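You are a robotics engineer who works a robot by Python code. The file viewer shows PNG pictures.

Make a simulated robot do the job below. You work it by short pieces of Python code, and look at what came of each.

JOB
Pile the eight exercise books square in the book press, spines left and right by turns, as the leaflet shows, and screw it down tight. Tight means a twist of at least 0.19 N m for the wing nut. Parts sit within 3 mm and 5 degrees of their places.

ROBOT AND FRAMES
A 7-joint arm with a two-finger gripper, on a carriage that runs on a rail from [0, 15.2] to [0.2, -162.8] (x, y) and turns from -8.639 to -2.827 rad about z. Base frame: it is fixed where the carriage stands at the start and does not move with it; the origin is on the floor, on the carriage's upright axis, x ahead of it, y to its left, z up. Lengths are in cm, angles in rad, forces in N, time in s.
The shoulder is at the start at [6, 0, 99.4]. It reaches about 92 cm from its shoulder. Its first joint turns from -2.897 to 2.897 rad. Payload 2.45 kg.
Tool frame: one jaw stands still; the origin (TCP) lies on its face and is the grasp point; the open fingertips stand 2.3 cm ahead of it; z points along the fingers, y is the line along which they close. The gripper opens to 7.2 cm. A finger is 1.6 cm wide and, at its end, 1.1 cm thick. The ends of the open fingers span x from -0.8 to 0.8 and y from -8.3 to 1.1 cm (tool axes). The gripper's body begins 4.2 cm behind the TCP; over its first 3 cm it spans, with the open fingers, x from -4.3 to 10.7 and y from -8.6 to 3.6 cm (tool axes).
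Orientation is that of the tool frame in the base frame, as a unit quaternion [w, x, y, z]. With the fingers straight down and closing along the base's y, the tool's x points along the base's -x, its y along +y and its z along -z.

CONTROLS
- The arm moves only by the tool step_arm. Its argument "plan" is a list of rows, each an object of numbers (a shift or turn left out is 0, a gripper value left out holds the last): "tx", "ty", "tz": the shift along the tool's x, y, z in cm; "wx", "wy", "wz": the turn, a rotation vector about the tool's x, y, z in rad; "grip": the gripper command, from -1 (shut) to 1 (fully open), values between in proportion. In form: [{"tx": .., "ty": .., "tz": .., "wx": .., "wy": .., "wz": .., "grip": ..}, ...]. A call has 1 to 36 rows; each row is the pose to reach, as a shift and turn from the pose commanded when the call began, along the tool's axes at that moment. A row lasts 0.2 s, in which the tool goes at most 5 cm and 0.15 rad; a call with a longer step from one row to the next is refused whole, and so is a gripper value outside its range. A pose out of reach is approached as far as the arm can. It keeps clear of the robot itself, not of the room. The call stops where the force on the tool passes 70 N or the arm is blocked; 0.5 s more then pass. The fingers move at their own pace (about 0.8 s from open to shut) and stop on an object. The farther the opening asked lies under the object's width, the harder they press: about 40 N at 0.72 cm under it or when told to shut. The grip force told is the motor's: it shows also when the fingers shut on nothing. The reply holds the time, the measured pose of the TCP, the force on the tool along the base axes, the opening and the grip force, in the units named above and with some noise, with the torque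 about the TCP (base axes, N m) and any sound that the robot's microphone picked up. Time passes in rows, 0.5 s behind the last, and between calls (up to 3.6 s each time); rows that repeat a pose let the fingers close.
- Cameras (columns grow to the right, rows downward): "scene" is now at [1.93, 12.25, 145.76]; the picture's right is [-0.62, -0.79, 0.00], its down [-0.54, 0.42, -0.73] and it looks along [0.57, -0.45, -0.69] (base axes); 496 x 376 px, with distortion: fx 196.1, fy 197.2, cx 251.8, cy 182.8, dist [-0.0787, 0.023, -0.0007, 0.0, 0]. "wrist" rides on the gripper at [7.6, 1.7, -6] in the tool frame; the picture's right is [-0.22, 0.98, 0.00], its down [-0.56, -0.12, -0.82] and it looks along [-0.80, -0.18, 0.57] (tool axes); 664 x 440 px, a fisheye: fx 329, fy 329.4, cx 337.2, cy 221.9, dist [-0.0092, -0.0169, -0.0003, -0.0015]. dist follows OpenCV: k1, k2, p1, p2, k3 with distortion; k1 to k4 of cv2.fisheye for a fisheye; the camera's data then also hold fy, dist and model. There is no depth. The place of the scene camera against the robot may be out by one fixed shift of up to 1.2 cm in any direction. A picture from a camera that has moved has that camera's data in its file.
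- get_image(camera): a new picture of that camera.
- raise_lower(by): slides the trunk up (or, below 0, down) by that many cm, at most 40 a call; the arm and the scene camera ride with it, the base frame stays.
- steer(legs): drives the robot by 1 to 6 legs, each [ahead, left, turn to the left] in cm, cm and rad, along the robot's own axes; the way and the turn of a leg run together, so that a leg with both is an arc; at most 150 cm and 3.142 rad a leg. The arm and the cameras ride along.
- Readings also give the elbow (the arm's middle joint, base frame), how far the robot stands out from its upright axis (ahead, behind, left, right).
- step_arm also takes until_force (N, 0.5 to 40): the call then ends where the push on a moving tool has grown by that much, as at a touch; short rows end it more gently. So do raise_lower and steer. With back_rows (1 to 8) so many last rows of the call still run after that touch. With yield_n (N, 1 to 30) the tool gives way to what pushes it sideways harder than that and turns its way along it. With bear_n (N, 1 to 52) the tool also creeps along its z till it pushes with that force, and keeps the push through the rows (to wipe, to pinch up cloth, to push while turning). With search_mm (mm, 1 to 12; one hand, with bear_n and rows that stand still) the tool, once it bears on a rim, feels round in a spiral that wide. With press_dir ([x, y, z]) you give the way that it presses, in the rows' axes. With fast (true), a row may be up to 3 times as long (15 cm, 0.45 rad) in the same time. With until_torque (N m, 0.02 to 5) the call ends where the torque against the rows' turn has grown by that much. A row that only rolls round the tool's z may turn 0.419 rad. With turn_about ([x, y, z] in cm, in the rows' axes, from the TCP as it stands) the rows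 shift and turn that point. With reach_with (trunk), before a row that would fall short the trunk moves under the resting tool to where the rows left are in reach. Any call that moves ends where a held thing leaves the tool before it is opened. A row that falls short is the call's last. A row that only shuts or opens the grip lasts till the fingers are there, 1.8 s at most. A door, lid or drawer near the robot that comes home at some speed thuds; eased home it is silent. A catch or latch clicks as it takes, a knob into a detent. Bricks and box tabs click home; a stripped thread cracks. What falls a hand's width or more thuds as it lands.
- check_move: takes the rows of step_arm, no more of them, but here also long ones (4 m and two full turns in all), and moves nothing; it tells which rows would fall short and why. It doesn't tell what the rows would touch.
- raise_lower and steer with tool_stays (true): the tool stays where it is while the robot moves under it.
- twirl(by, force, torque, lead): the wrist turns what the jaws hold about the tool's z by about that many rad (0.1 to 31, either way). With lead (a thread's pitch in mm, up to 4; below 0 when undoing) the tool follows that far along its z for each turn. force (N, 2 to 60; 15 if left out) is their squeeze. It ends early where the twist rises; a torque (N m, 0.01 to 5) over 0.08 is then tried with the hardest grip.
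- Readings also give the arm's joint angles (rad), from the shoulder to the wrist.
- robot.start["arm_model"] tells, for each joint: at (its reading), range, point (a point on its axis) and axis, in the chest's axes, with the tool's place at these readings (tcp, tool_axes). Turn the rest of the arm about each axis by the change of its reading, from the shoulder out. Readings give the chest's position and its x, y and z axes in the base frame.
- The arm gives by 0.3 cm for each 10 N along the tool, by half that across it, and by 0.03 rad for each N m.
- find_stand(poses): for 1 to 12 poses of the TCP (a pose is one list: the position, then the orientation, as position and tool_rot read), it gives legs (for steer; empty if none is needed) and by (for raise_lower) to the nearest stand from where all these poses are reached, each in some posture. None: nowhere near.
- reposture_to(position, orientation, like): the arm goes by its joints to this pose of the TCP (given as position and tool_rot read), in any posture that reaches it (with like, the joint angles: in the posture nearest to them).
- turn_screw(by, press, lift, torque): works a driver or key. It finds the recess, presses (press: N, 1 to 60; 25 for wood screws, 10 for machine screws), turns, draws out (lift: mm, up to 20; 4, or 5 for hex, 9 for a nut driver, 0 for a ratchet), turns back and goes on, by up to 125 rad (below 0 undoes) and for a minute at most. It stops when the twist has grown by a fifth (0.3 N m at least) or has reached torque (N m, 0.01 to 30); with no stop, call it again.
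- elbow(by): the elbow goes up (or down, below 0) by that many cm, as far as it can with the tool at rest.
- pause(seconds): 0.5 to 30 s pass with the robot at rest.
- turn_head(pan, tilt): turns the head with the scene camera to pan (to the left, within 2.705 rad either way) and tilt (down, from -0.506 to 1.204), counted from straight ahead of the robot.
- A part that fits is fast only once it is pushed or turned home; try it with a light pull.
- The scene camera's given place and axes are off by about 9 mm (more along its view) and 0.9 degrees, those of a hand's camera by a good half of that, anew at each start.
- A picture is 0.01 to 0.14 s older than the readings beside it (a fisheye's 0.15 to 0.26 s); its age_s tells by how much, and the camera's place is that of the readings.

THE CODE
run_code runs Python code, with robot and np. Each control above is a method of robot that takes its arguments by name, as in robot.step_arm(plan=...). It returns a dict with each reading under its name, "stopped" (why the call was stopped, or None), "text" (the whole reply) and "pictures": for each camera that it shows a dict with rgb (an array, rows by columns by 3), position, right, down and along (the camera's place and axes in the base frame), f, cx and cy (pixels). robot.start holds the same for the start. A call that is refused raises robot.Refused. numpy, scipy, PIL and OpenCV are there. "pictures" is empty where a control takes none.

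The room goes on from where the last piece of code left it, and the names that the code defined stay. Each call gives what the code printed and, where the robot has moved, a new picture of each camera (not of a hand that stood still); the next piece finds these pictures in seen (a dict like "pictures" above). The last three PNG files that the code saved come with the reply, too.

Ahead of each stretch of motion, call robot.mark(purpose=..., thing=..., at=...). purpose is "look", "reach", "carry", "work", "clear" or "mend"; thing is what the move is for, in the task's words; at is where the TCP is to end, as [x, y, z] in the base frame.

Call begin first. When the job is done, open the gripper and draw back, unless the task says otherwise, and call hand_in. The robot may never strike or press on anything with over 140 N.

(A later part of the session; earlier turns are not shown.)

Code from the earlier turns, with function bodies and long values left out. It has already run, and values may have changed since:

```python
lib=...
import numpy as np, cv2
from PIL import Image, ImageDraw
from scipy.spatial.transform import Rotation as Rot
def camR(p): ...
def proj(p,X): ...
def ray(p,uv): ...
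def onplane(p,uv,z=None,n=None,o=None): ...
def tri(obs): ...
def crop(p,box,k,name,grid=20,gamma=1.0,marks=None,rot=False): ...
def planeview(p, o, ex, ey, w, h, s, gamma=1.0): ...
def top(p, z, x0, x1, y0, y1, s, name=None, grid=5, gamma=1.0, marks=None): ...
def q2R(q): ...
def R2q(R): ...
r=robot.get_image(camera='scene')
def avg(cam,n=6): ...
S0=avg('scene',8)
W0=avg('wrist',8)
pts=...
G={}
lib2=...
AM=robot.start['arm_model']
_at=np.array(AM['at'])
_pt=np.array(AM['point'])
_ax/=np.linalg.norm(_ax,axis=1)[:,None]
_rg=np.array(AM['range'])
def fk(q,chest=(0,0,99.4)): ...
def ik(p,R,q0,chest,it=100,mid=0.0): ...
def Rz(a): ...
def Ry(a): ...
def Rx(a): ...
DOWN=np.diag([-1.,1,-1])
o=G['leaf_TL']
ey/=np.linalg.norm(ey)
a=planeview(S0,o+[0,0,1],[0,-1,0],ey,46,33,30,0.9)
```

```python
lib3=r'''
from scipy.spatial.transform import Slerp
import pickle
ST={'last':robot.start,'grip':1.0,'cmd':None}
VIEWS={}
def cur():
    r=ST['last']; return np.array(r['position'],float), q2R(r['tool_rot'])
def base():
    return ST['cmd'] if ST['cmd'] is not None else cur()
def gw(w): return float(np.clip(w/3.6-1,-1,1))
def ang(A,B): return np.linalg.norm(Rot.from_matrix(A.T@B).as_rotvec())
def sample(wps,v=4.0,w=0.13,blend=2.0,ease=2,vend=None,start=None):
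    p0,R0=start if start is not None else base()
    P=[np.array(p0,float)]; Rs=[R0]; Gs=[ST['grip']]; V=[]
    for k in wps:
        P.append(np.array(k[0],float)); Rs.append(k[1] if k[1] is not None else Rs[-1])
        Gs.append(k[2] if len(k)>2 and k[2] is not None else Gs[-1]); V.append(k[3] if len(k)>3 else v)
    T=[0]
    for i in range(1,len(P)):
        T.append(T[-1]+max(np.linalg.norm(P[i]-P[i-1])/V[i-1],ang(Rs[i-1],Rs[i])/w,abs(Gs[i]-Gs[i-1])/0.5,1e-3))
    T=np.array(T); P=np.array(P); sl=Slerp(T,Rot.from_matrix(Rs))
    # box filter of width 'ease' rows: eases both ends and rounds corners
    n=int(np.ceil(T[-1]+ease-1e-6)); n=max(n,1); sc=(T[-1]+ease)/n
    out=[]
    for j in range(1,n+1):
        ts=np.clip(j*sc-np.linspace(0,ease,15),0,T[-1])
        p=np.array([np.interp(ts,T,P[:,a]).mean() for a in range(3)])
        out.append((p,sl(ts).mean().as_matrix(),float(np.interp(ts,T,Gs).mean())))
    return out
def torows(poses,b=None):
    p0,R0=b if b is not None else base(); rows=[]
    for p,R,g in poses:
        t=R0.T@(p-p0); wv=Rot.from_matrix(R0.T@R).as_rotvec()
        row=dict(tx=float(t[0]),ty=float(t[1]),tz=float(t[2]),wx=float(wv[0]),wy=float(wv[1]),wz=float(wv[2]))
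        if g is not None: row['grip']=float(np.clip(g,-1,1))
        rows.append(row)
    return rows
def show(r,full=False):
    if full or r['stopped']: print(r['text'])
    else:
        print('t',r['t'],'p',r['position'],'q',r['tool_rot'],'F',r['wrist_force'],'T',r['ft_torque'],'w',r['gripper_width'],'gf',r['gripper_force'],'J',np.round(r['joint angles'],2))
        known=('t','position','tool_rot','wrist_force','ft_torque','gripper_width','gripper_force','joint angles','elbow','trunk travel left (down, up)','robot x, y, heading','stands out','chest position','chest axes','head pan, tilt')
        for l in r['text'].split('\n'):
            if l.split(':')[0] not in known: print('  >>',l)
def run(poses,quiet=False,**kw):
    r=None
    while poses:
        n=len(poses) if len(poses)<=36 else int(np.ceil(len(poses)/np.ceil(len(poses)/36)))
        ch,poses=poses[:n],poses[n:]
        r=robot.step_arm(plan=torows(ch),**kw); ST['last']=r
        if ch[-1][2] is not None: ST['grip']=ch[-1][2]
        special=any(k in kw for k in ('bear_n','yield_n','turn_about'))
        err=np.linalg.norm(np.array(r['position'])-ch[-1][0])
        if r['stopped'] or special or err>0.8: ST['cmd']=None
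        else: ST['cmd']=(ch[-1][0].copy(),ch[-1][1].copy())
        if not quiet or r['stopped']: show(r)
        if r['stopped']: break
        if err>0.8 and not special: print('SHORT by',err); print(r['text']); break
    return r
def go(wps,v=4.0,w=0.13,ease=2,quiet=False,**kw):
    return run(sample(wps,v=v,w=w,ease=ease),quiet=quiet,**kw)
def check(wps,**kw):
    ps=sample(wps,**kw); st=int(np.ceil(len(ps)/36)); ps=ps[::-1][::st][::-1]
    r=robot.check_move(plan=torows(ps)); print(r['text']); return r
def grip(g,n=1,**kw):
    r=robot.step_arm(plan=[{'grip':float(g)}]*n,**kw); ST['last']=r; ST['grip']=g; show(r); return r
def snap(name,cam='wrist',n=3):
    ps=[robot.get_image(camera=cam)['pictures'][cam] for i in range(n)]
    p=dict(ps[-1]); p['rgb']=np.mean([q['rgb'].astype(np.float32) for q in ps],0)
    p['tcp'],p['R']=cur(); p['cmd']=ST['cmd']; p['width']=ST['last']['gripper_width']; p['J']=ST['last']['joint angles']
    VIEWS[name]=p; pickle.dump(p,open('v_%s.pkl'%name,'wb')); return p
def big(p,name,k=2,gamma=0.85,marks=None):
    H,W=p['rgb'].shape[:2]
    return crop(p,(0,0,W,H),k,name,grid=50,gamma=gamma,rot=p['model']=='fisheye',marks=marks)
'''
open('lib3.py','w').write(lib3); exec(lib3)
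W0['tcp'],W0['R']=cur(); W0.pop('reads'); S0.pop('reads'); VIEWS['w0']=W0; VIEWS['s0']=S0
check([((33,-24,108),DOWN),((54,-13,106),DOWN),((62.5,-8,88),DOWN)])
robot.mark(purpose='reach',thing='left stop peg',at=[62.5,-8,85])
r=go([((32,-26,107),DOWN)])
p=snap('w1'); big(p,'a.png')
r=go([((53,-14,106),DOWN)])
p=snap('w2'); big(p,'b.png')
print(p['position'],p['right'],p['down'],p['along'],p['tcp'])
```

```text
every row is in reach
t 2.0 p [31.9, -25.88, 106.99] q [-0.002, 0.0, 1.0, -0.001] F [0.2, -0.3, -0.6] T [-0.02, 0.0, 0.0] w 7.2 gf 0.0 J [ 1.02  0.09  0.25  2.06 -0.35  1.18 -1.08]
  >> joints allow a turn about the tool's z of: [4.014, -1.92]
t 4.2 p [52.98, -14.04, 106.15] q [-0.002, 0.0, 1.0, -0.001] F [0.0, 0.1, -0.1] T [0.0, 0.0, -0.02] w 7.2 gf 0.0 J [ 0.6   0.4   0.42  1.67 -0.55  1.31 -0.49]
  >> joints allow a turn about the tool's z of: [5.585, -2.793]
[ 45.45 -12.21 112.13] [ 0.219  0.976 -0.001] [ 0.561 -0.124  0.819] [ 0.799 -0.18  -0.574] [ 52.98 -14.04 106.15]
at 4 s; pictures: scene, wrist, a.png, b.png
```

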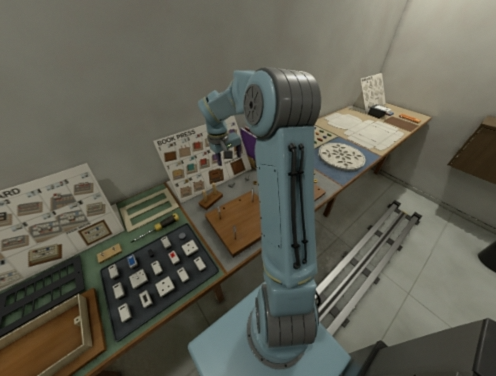

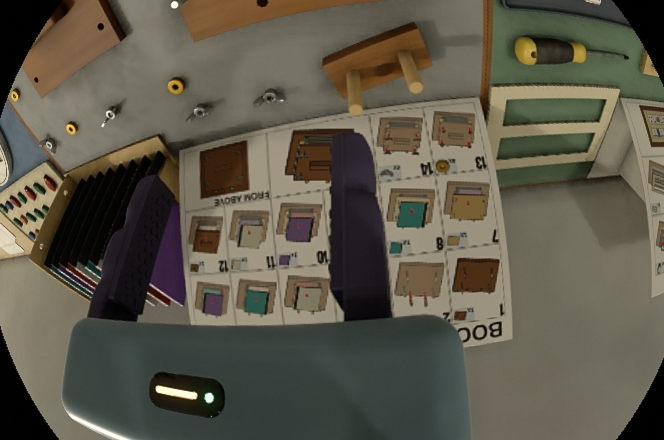

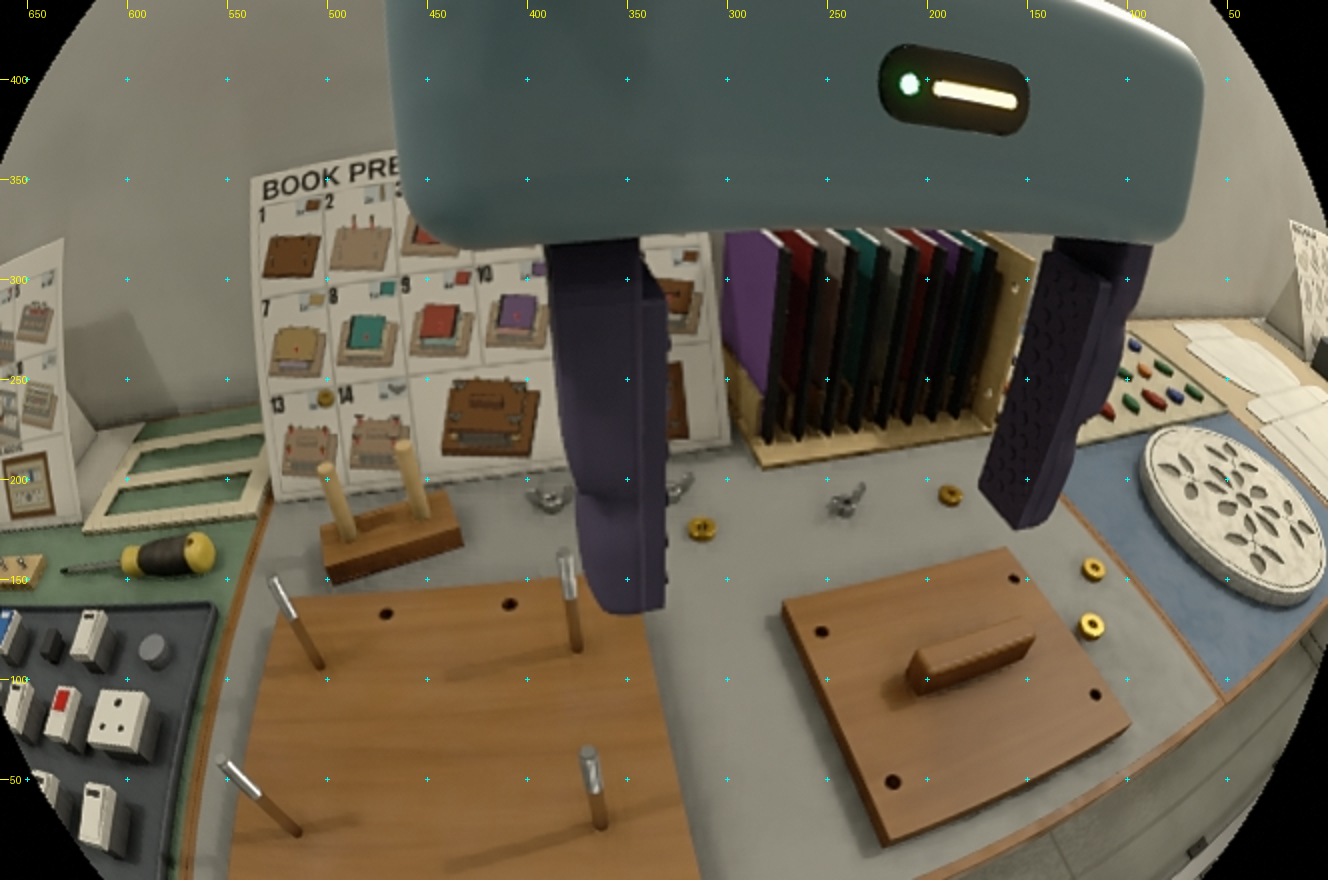

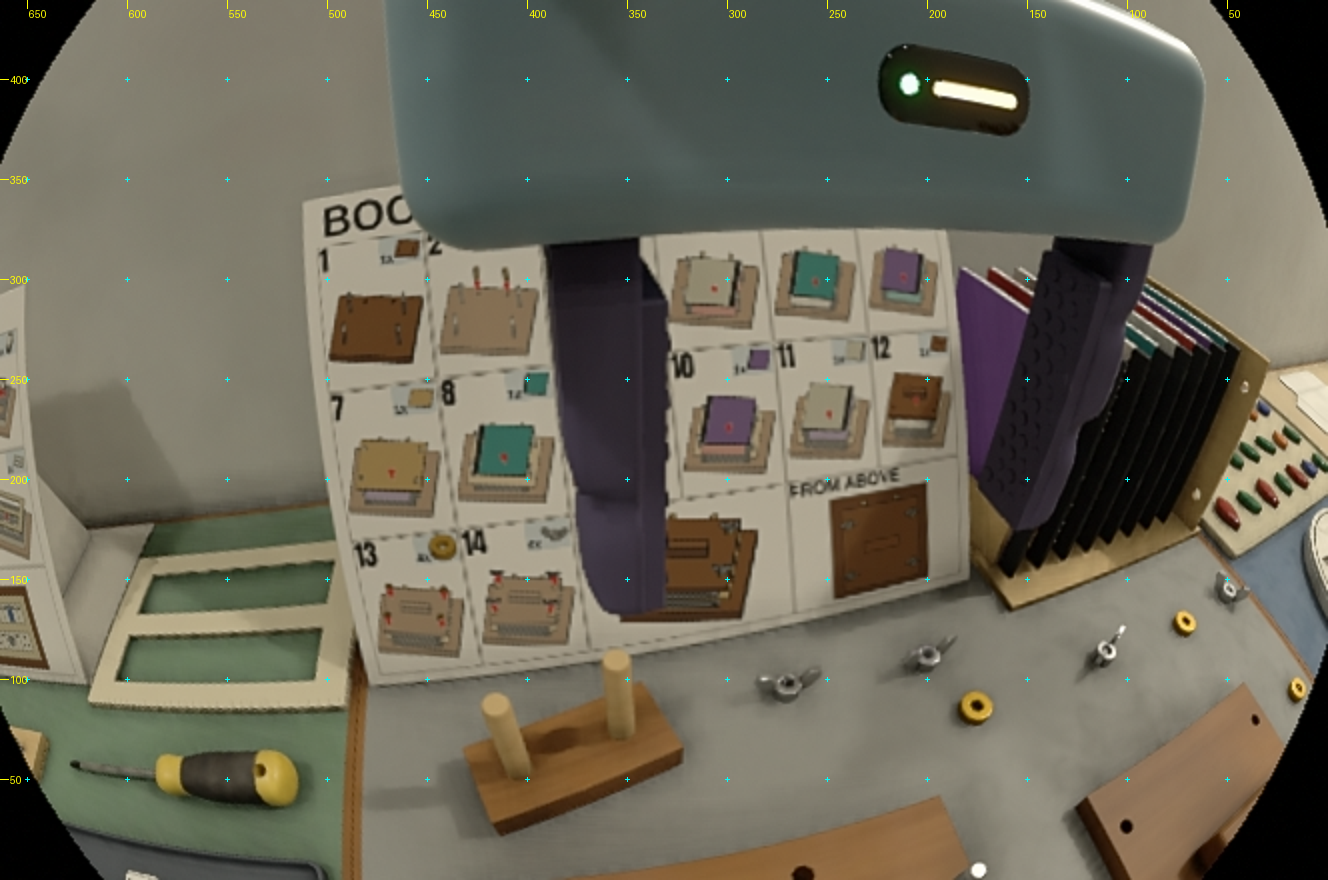

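```python
W1=VIEWS['w1']; W2=VIEWS['w2']
o=G['leaf_TL']+[1,0,0]; ey=G['leaf_BL']-G['leaf_TL']; ey/=np.linalg.norm(ey)
a=planeview(W2,o+[0,2,0],[0,-1,0],ey,46,32,36,0.8); Image.fromarray(a).save('a.png')
crop(W1,(300,10,570,230),6,'b.png',grid=10,gamma=0.8,rot=True)
crop(W1,(90,10,330,330),5,'c.png',grid=10,gamma=0.7,rot=True)
```

```text
at 4 s; pictures: a.png, b.png, c.png
```

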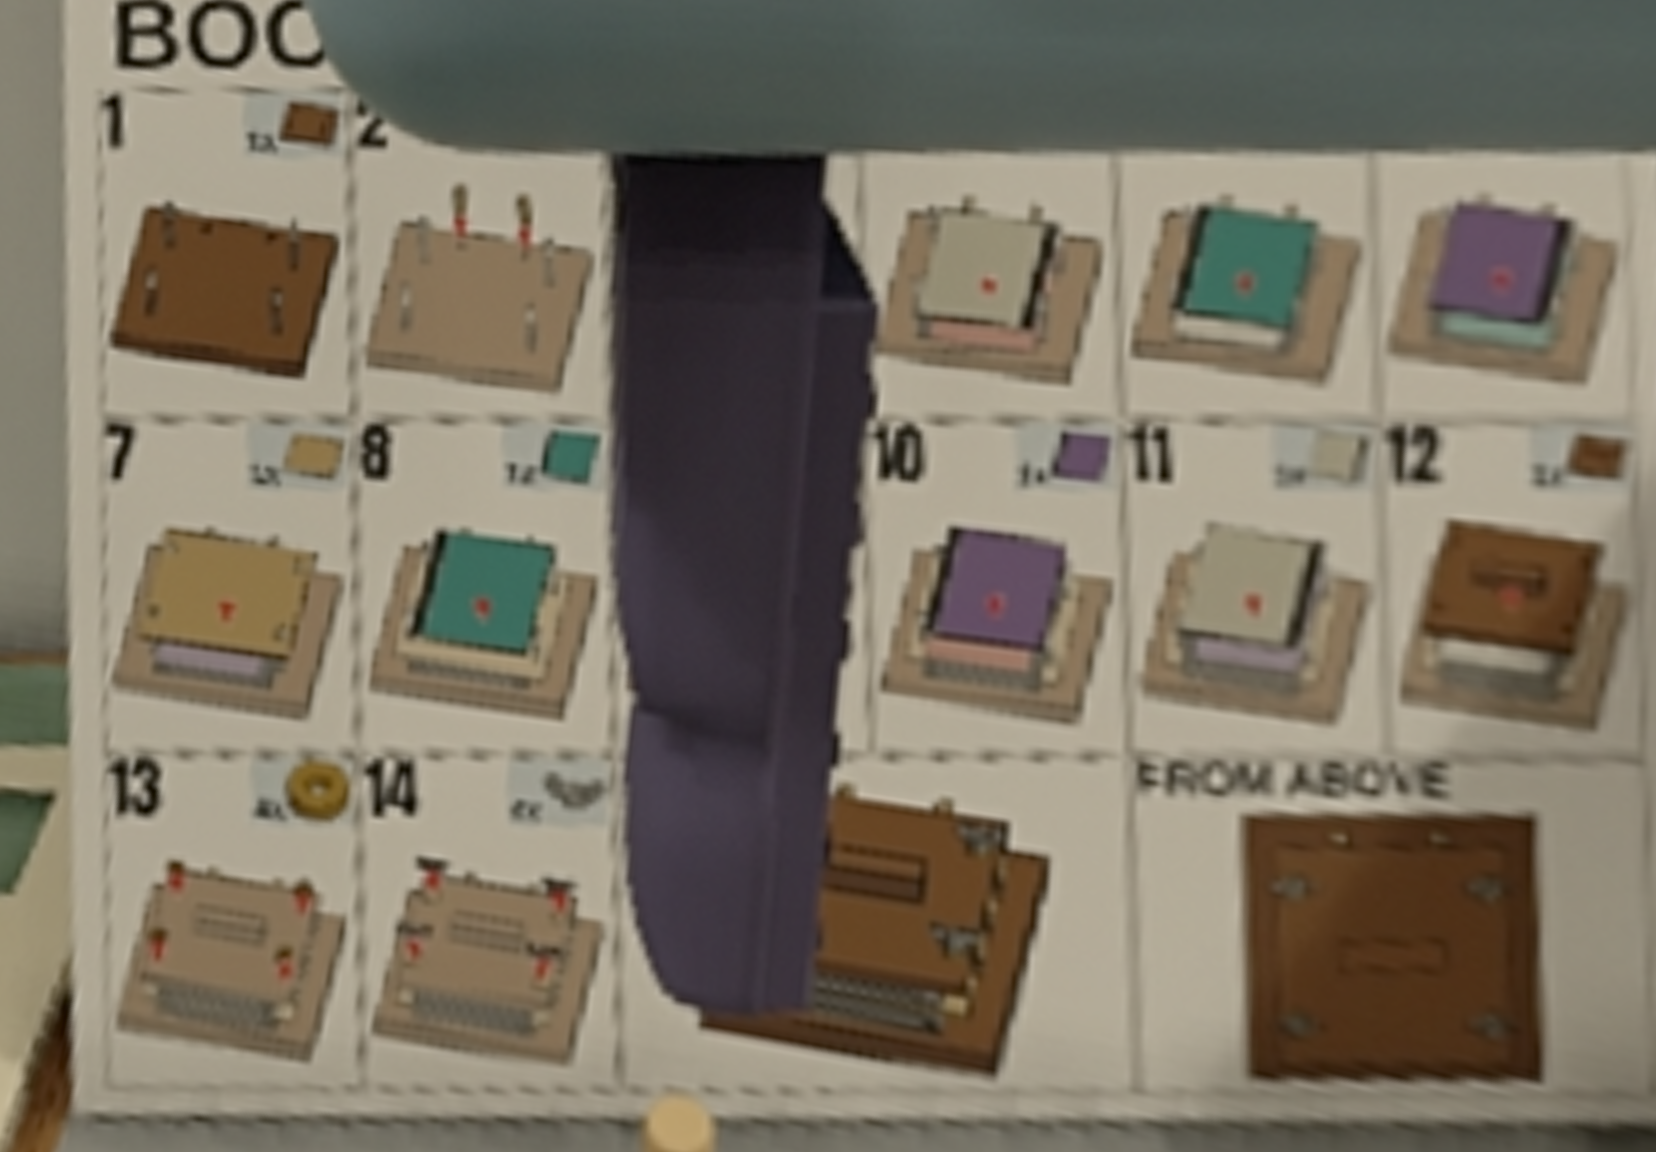

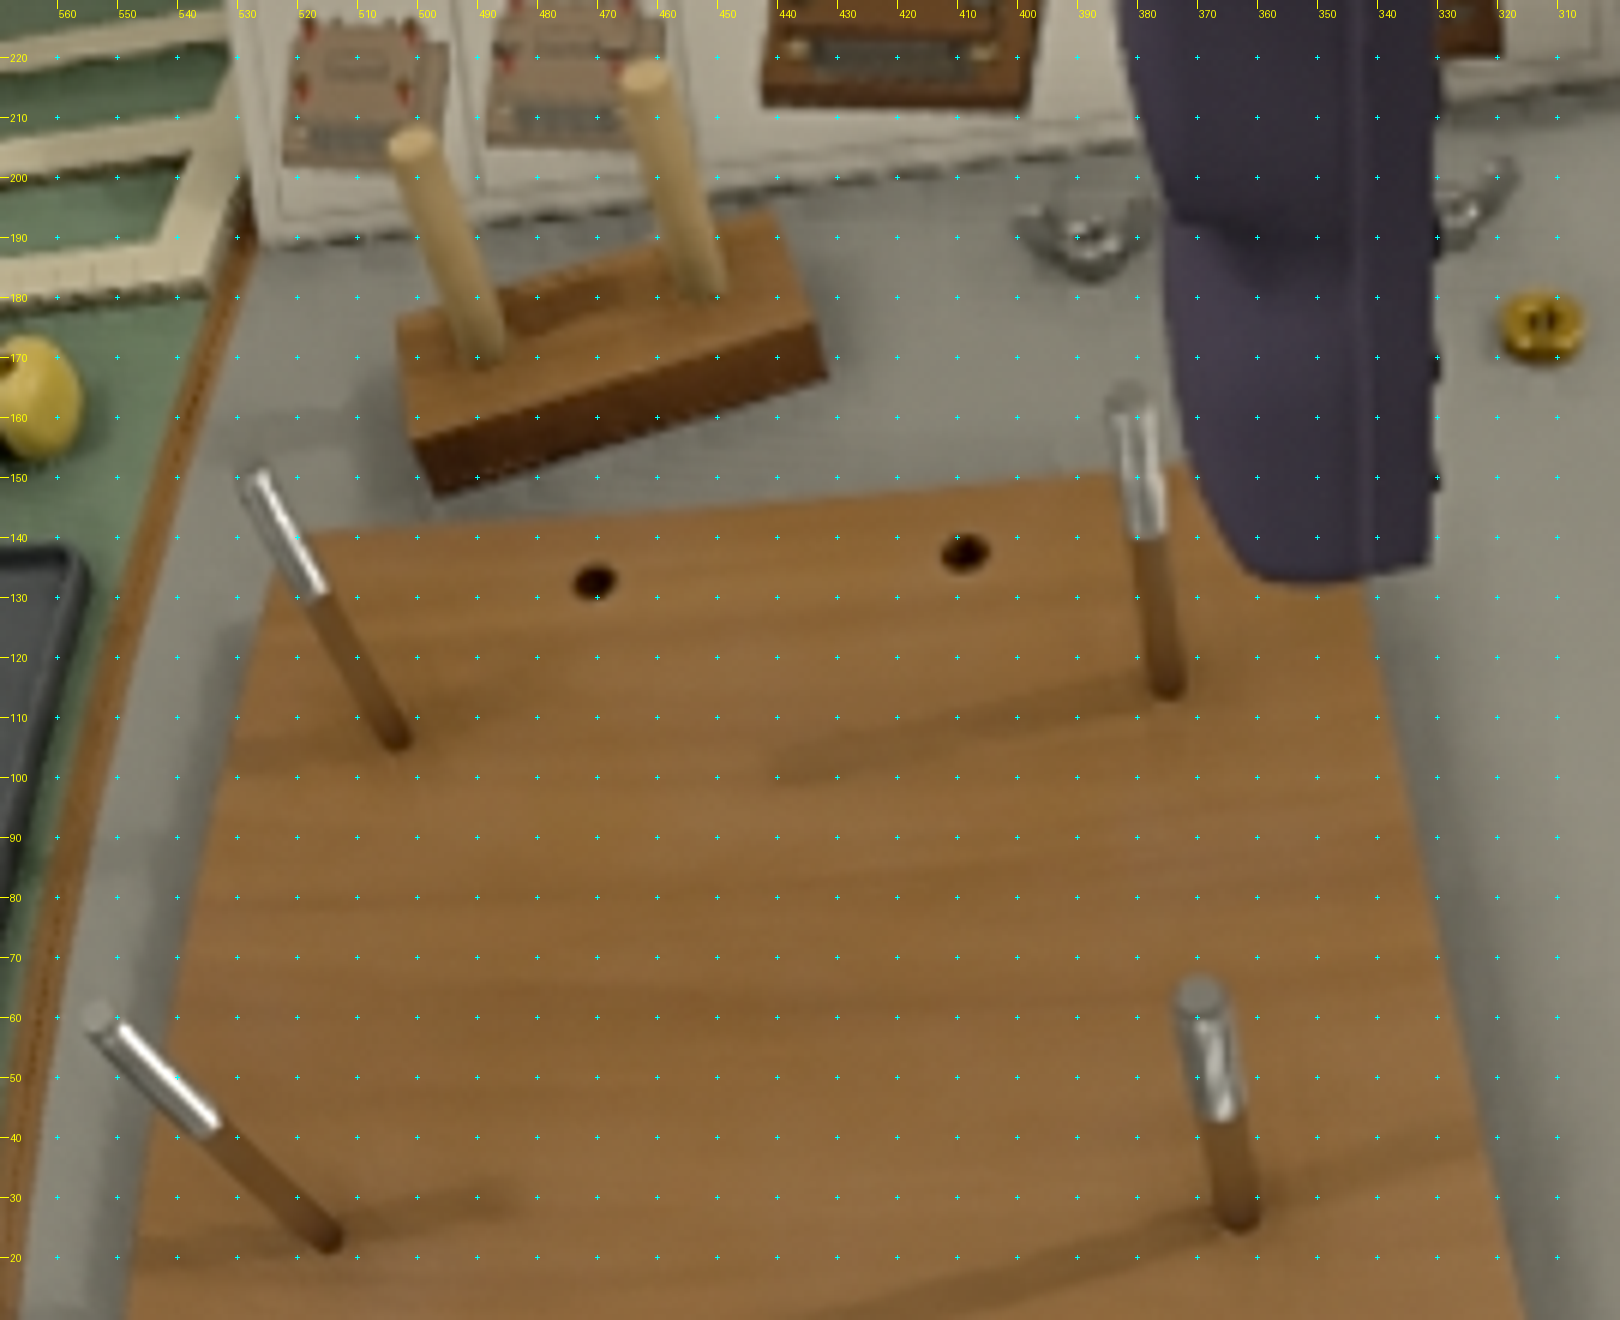

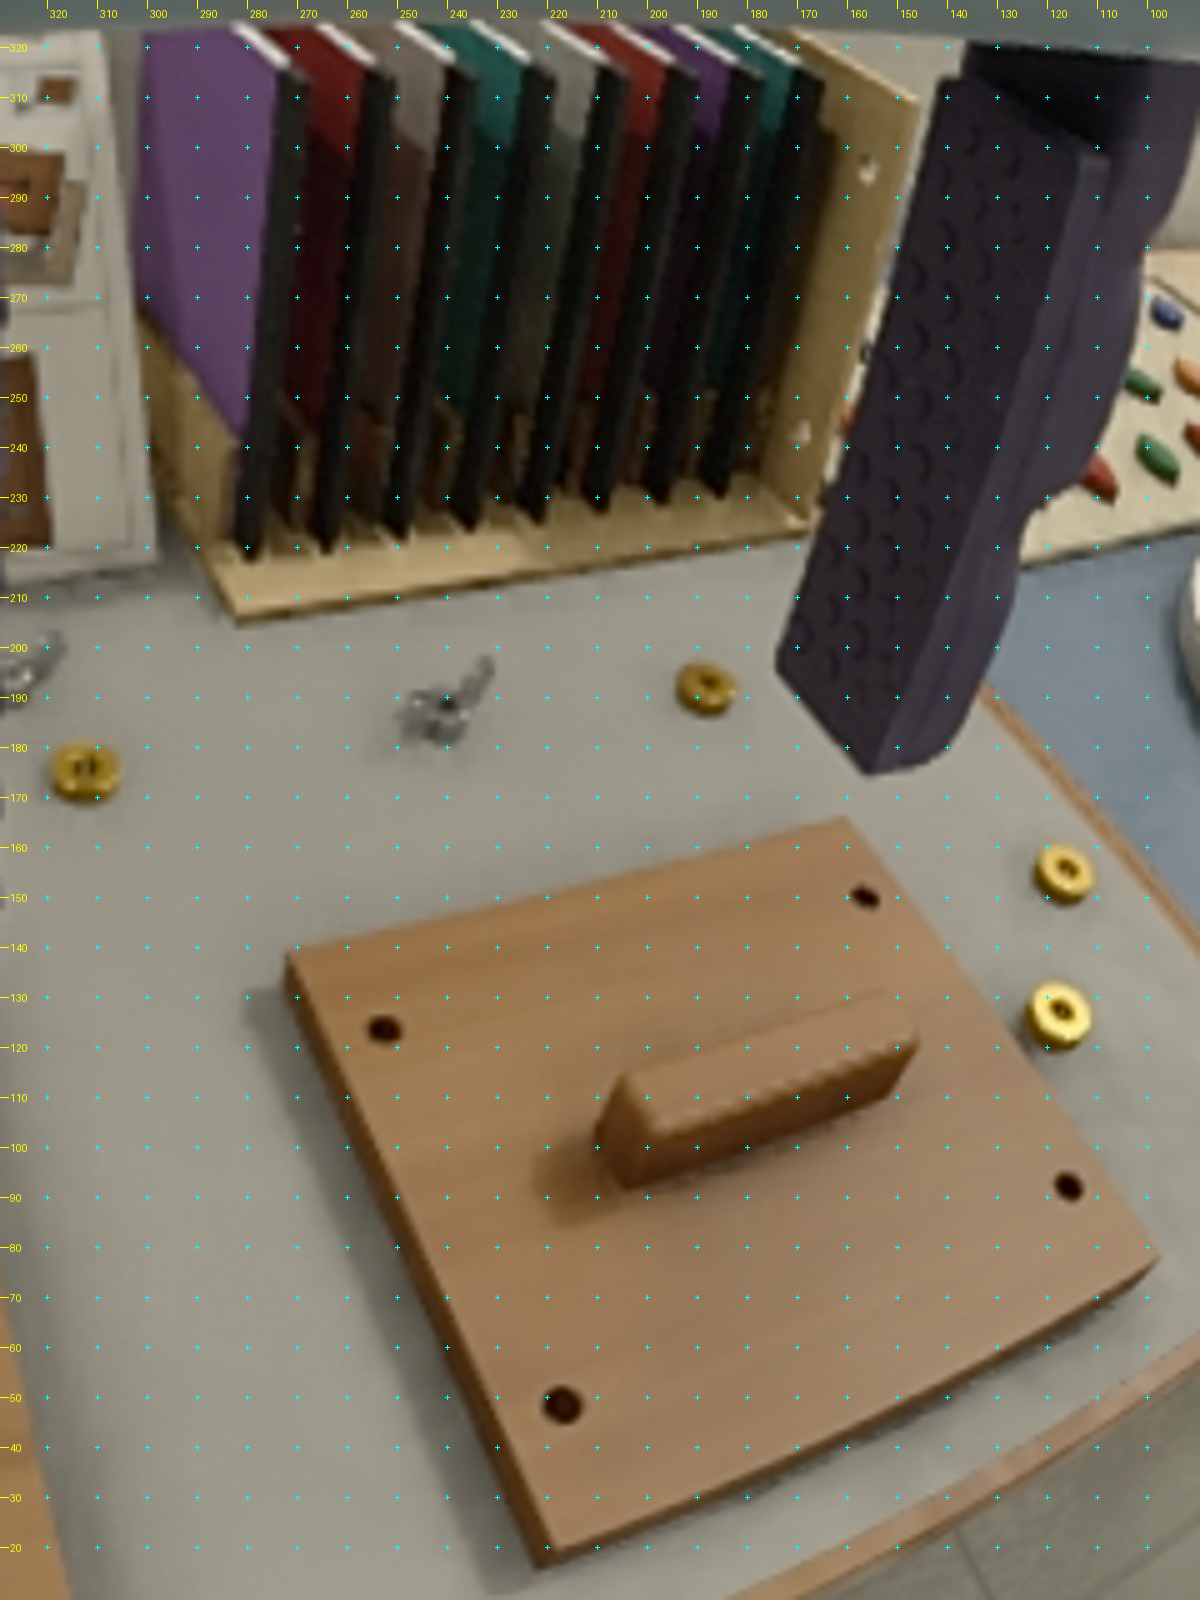

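```python
crop(W2,(240,0,490,150),6,'a.png',grid=10,gamma=0.8,rot=True)
crop(W2,(0,0,250,170),6,'b.png',grid=10,gamma=0.8,rot=True)
tips=np.array([[.8,0,2.3],[-.8,0,2.3],[.8,1.1,2.3],[.8,-7.2,2.3],[-.8,-7.2,2.3],[.8,-8.3,2.3],[0,0,0],[.8,0,0],[.8,0,-4.2],[.8,-7.2,-4.2],[-.8,-7.2,-4.2]])
m=proj(W2,W2['tcp']+tips@W2['R'].T); print(m)
crop(W1,(80,110,410,340),4.5,'c.png',grid=10,gamma=0.5,rot=True,marks=m)
print(W2['R'].T@(W2['position']-W2['tcp']), camR(W2)@W2['R'])
print(W1['R'].T@(W1['position']-W1['tcp']), camR(W1)@W1['R'])
print(W0['R'].T@(W0['position']-W0['tcp']), camR(W0)@W0['R'])
```

```text
[[327.677 136.324]
 [338.31  169.329]
 [361.007 130.776]
 [155.457 175.437]
 [175.938 199.217]
 [137.469 180.653]
 [332.774 206.846]
 [326.204 189.821]
 [323.205 341.013]
 [105.055 331.713]
 [137.109 346.899]]
[ 7.554  1.818 -5.953] [[-0.219  0.976 -0.001]
 [-0.557 -0.126 -0.821]
 [-0.801 -0.179  0.571]]
[ 7.654  1.738 -6.053] [[-0.218  0.976 -0.002]
 [-0.558 -0.127 -0.82 ]
 [-0.801 -0.178  0.572]]
[ 7.622  1.728 -5.998] [[-0.217  0.976 -0.002]
 [-0.558 -0.126 -0.82 ]
 [-0.801 -0.176  0.572]]
at 4 s; pictures: a.png, b.png, c.png
```

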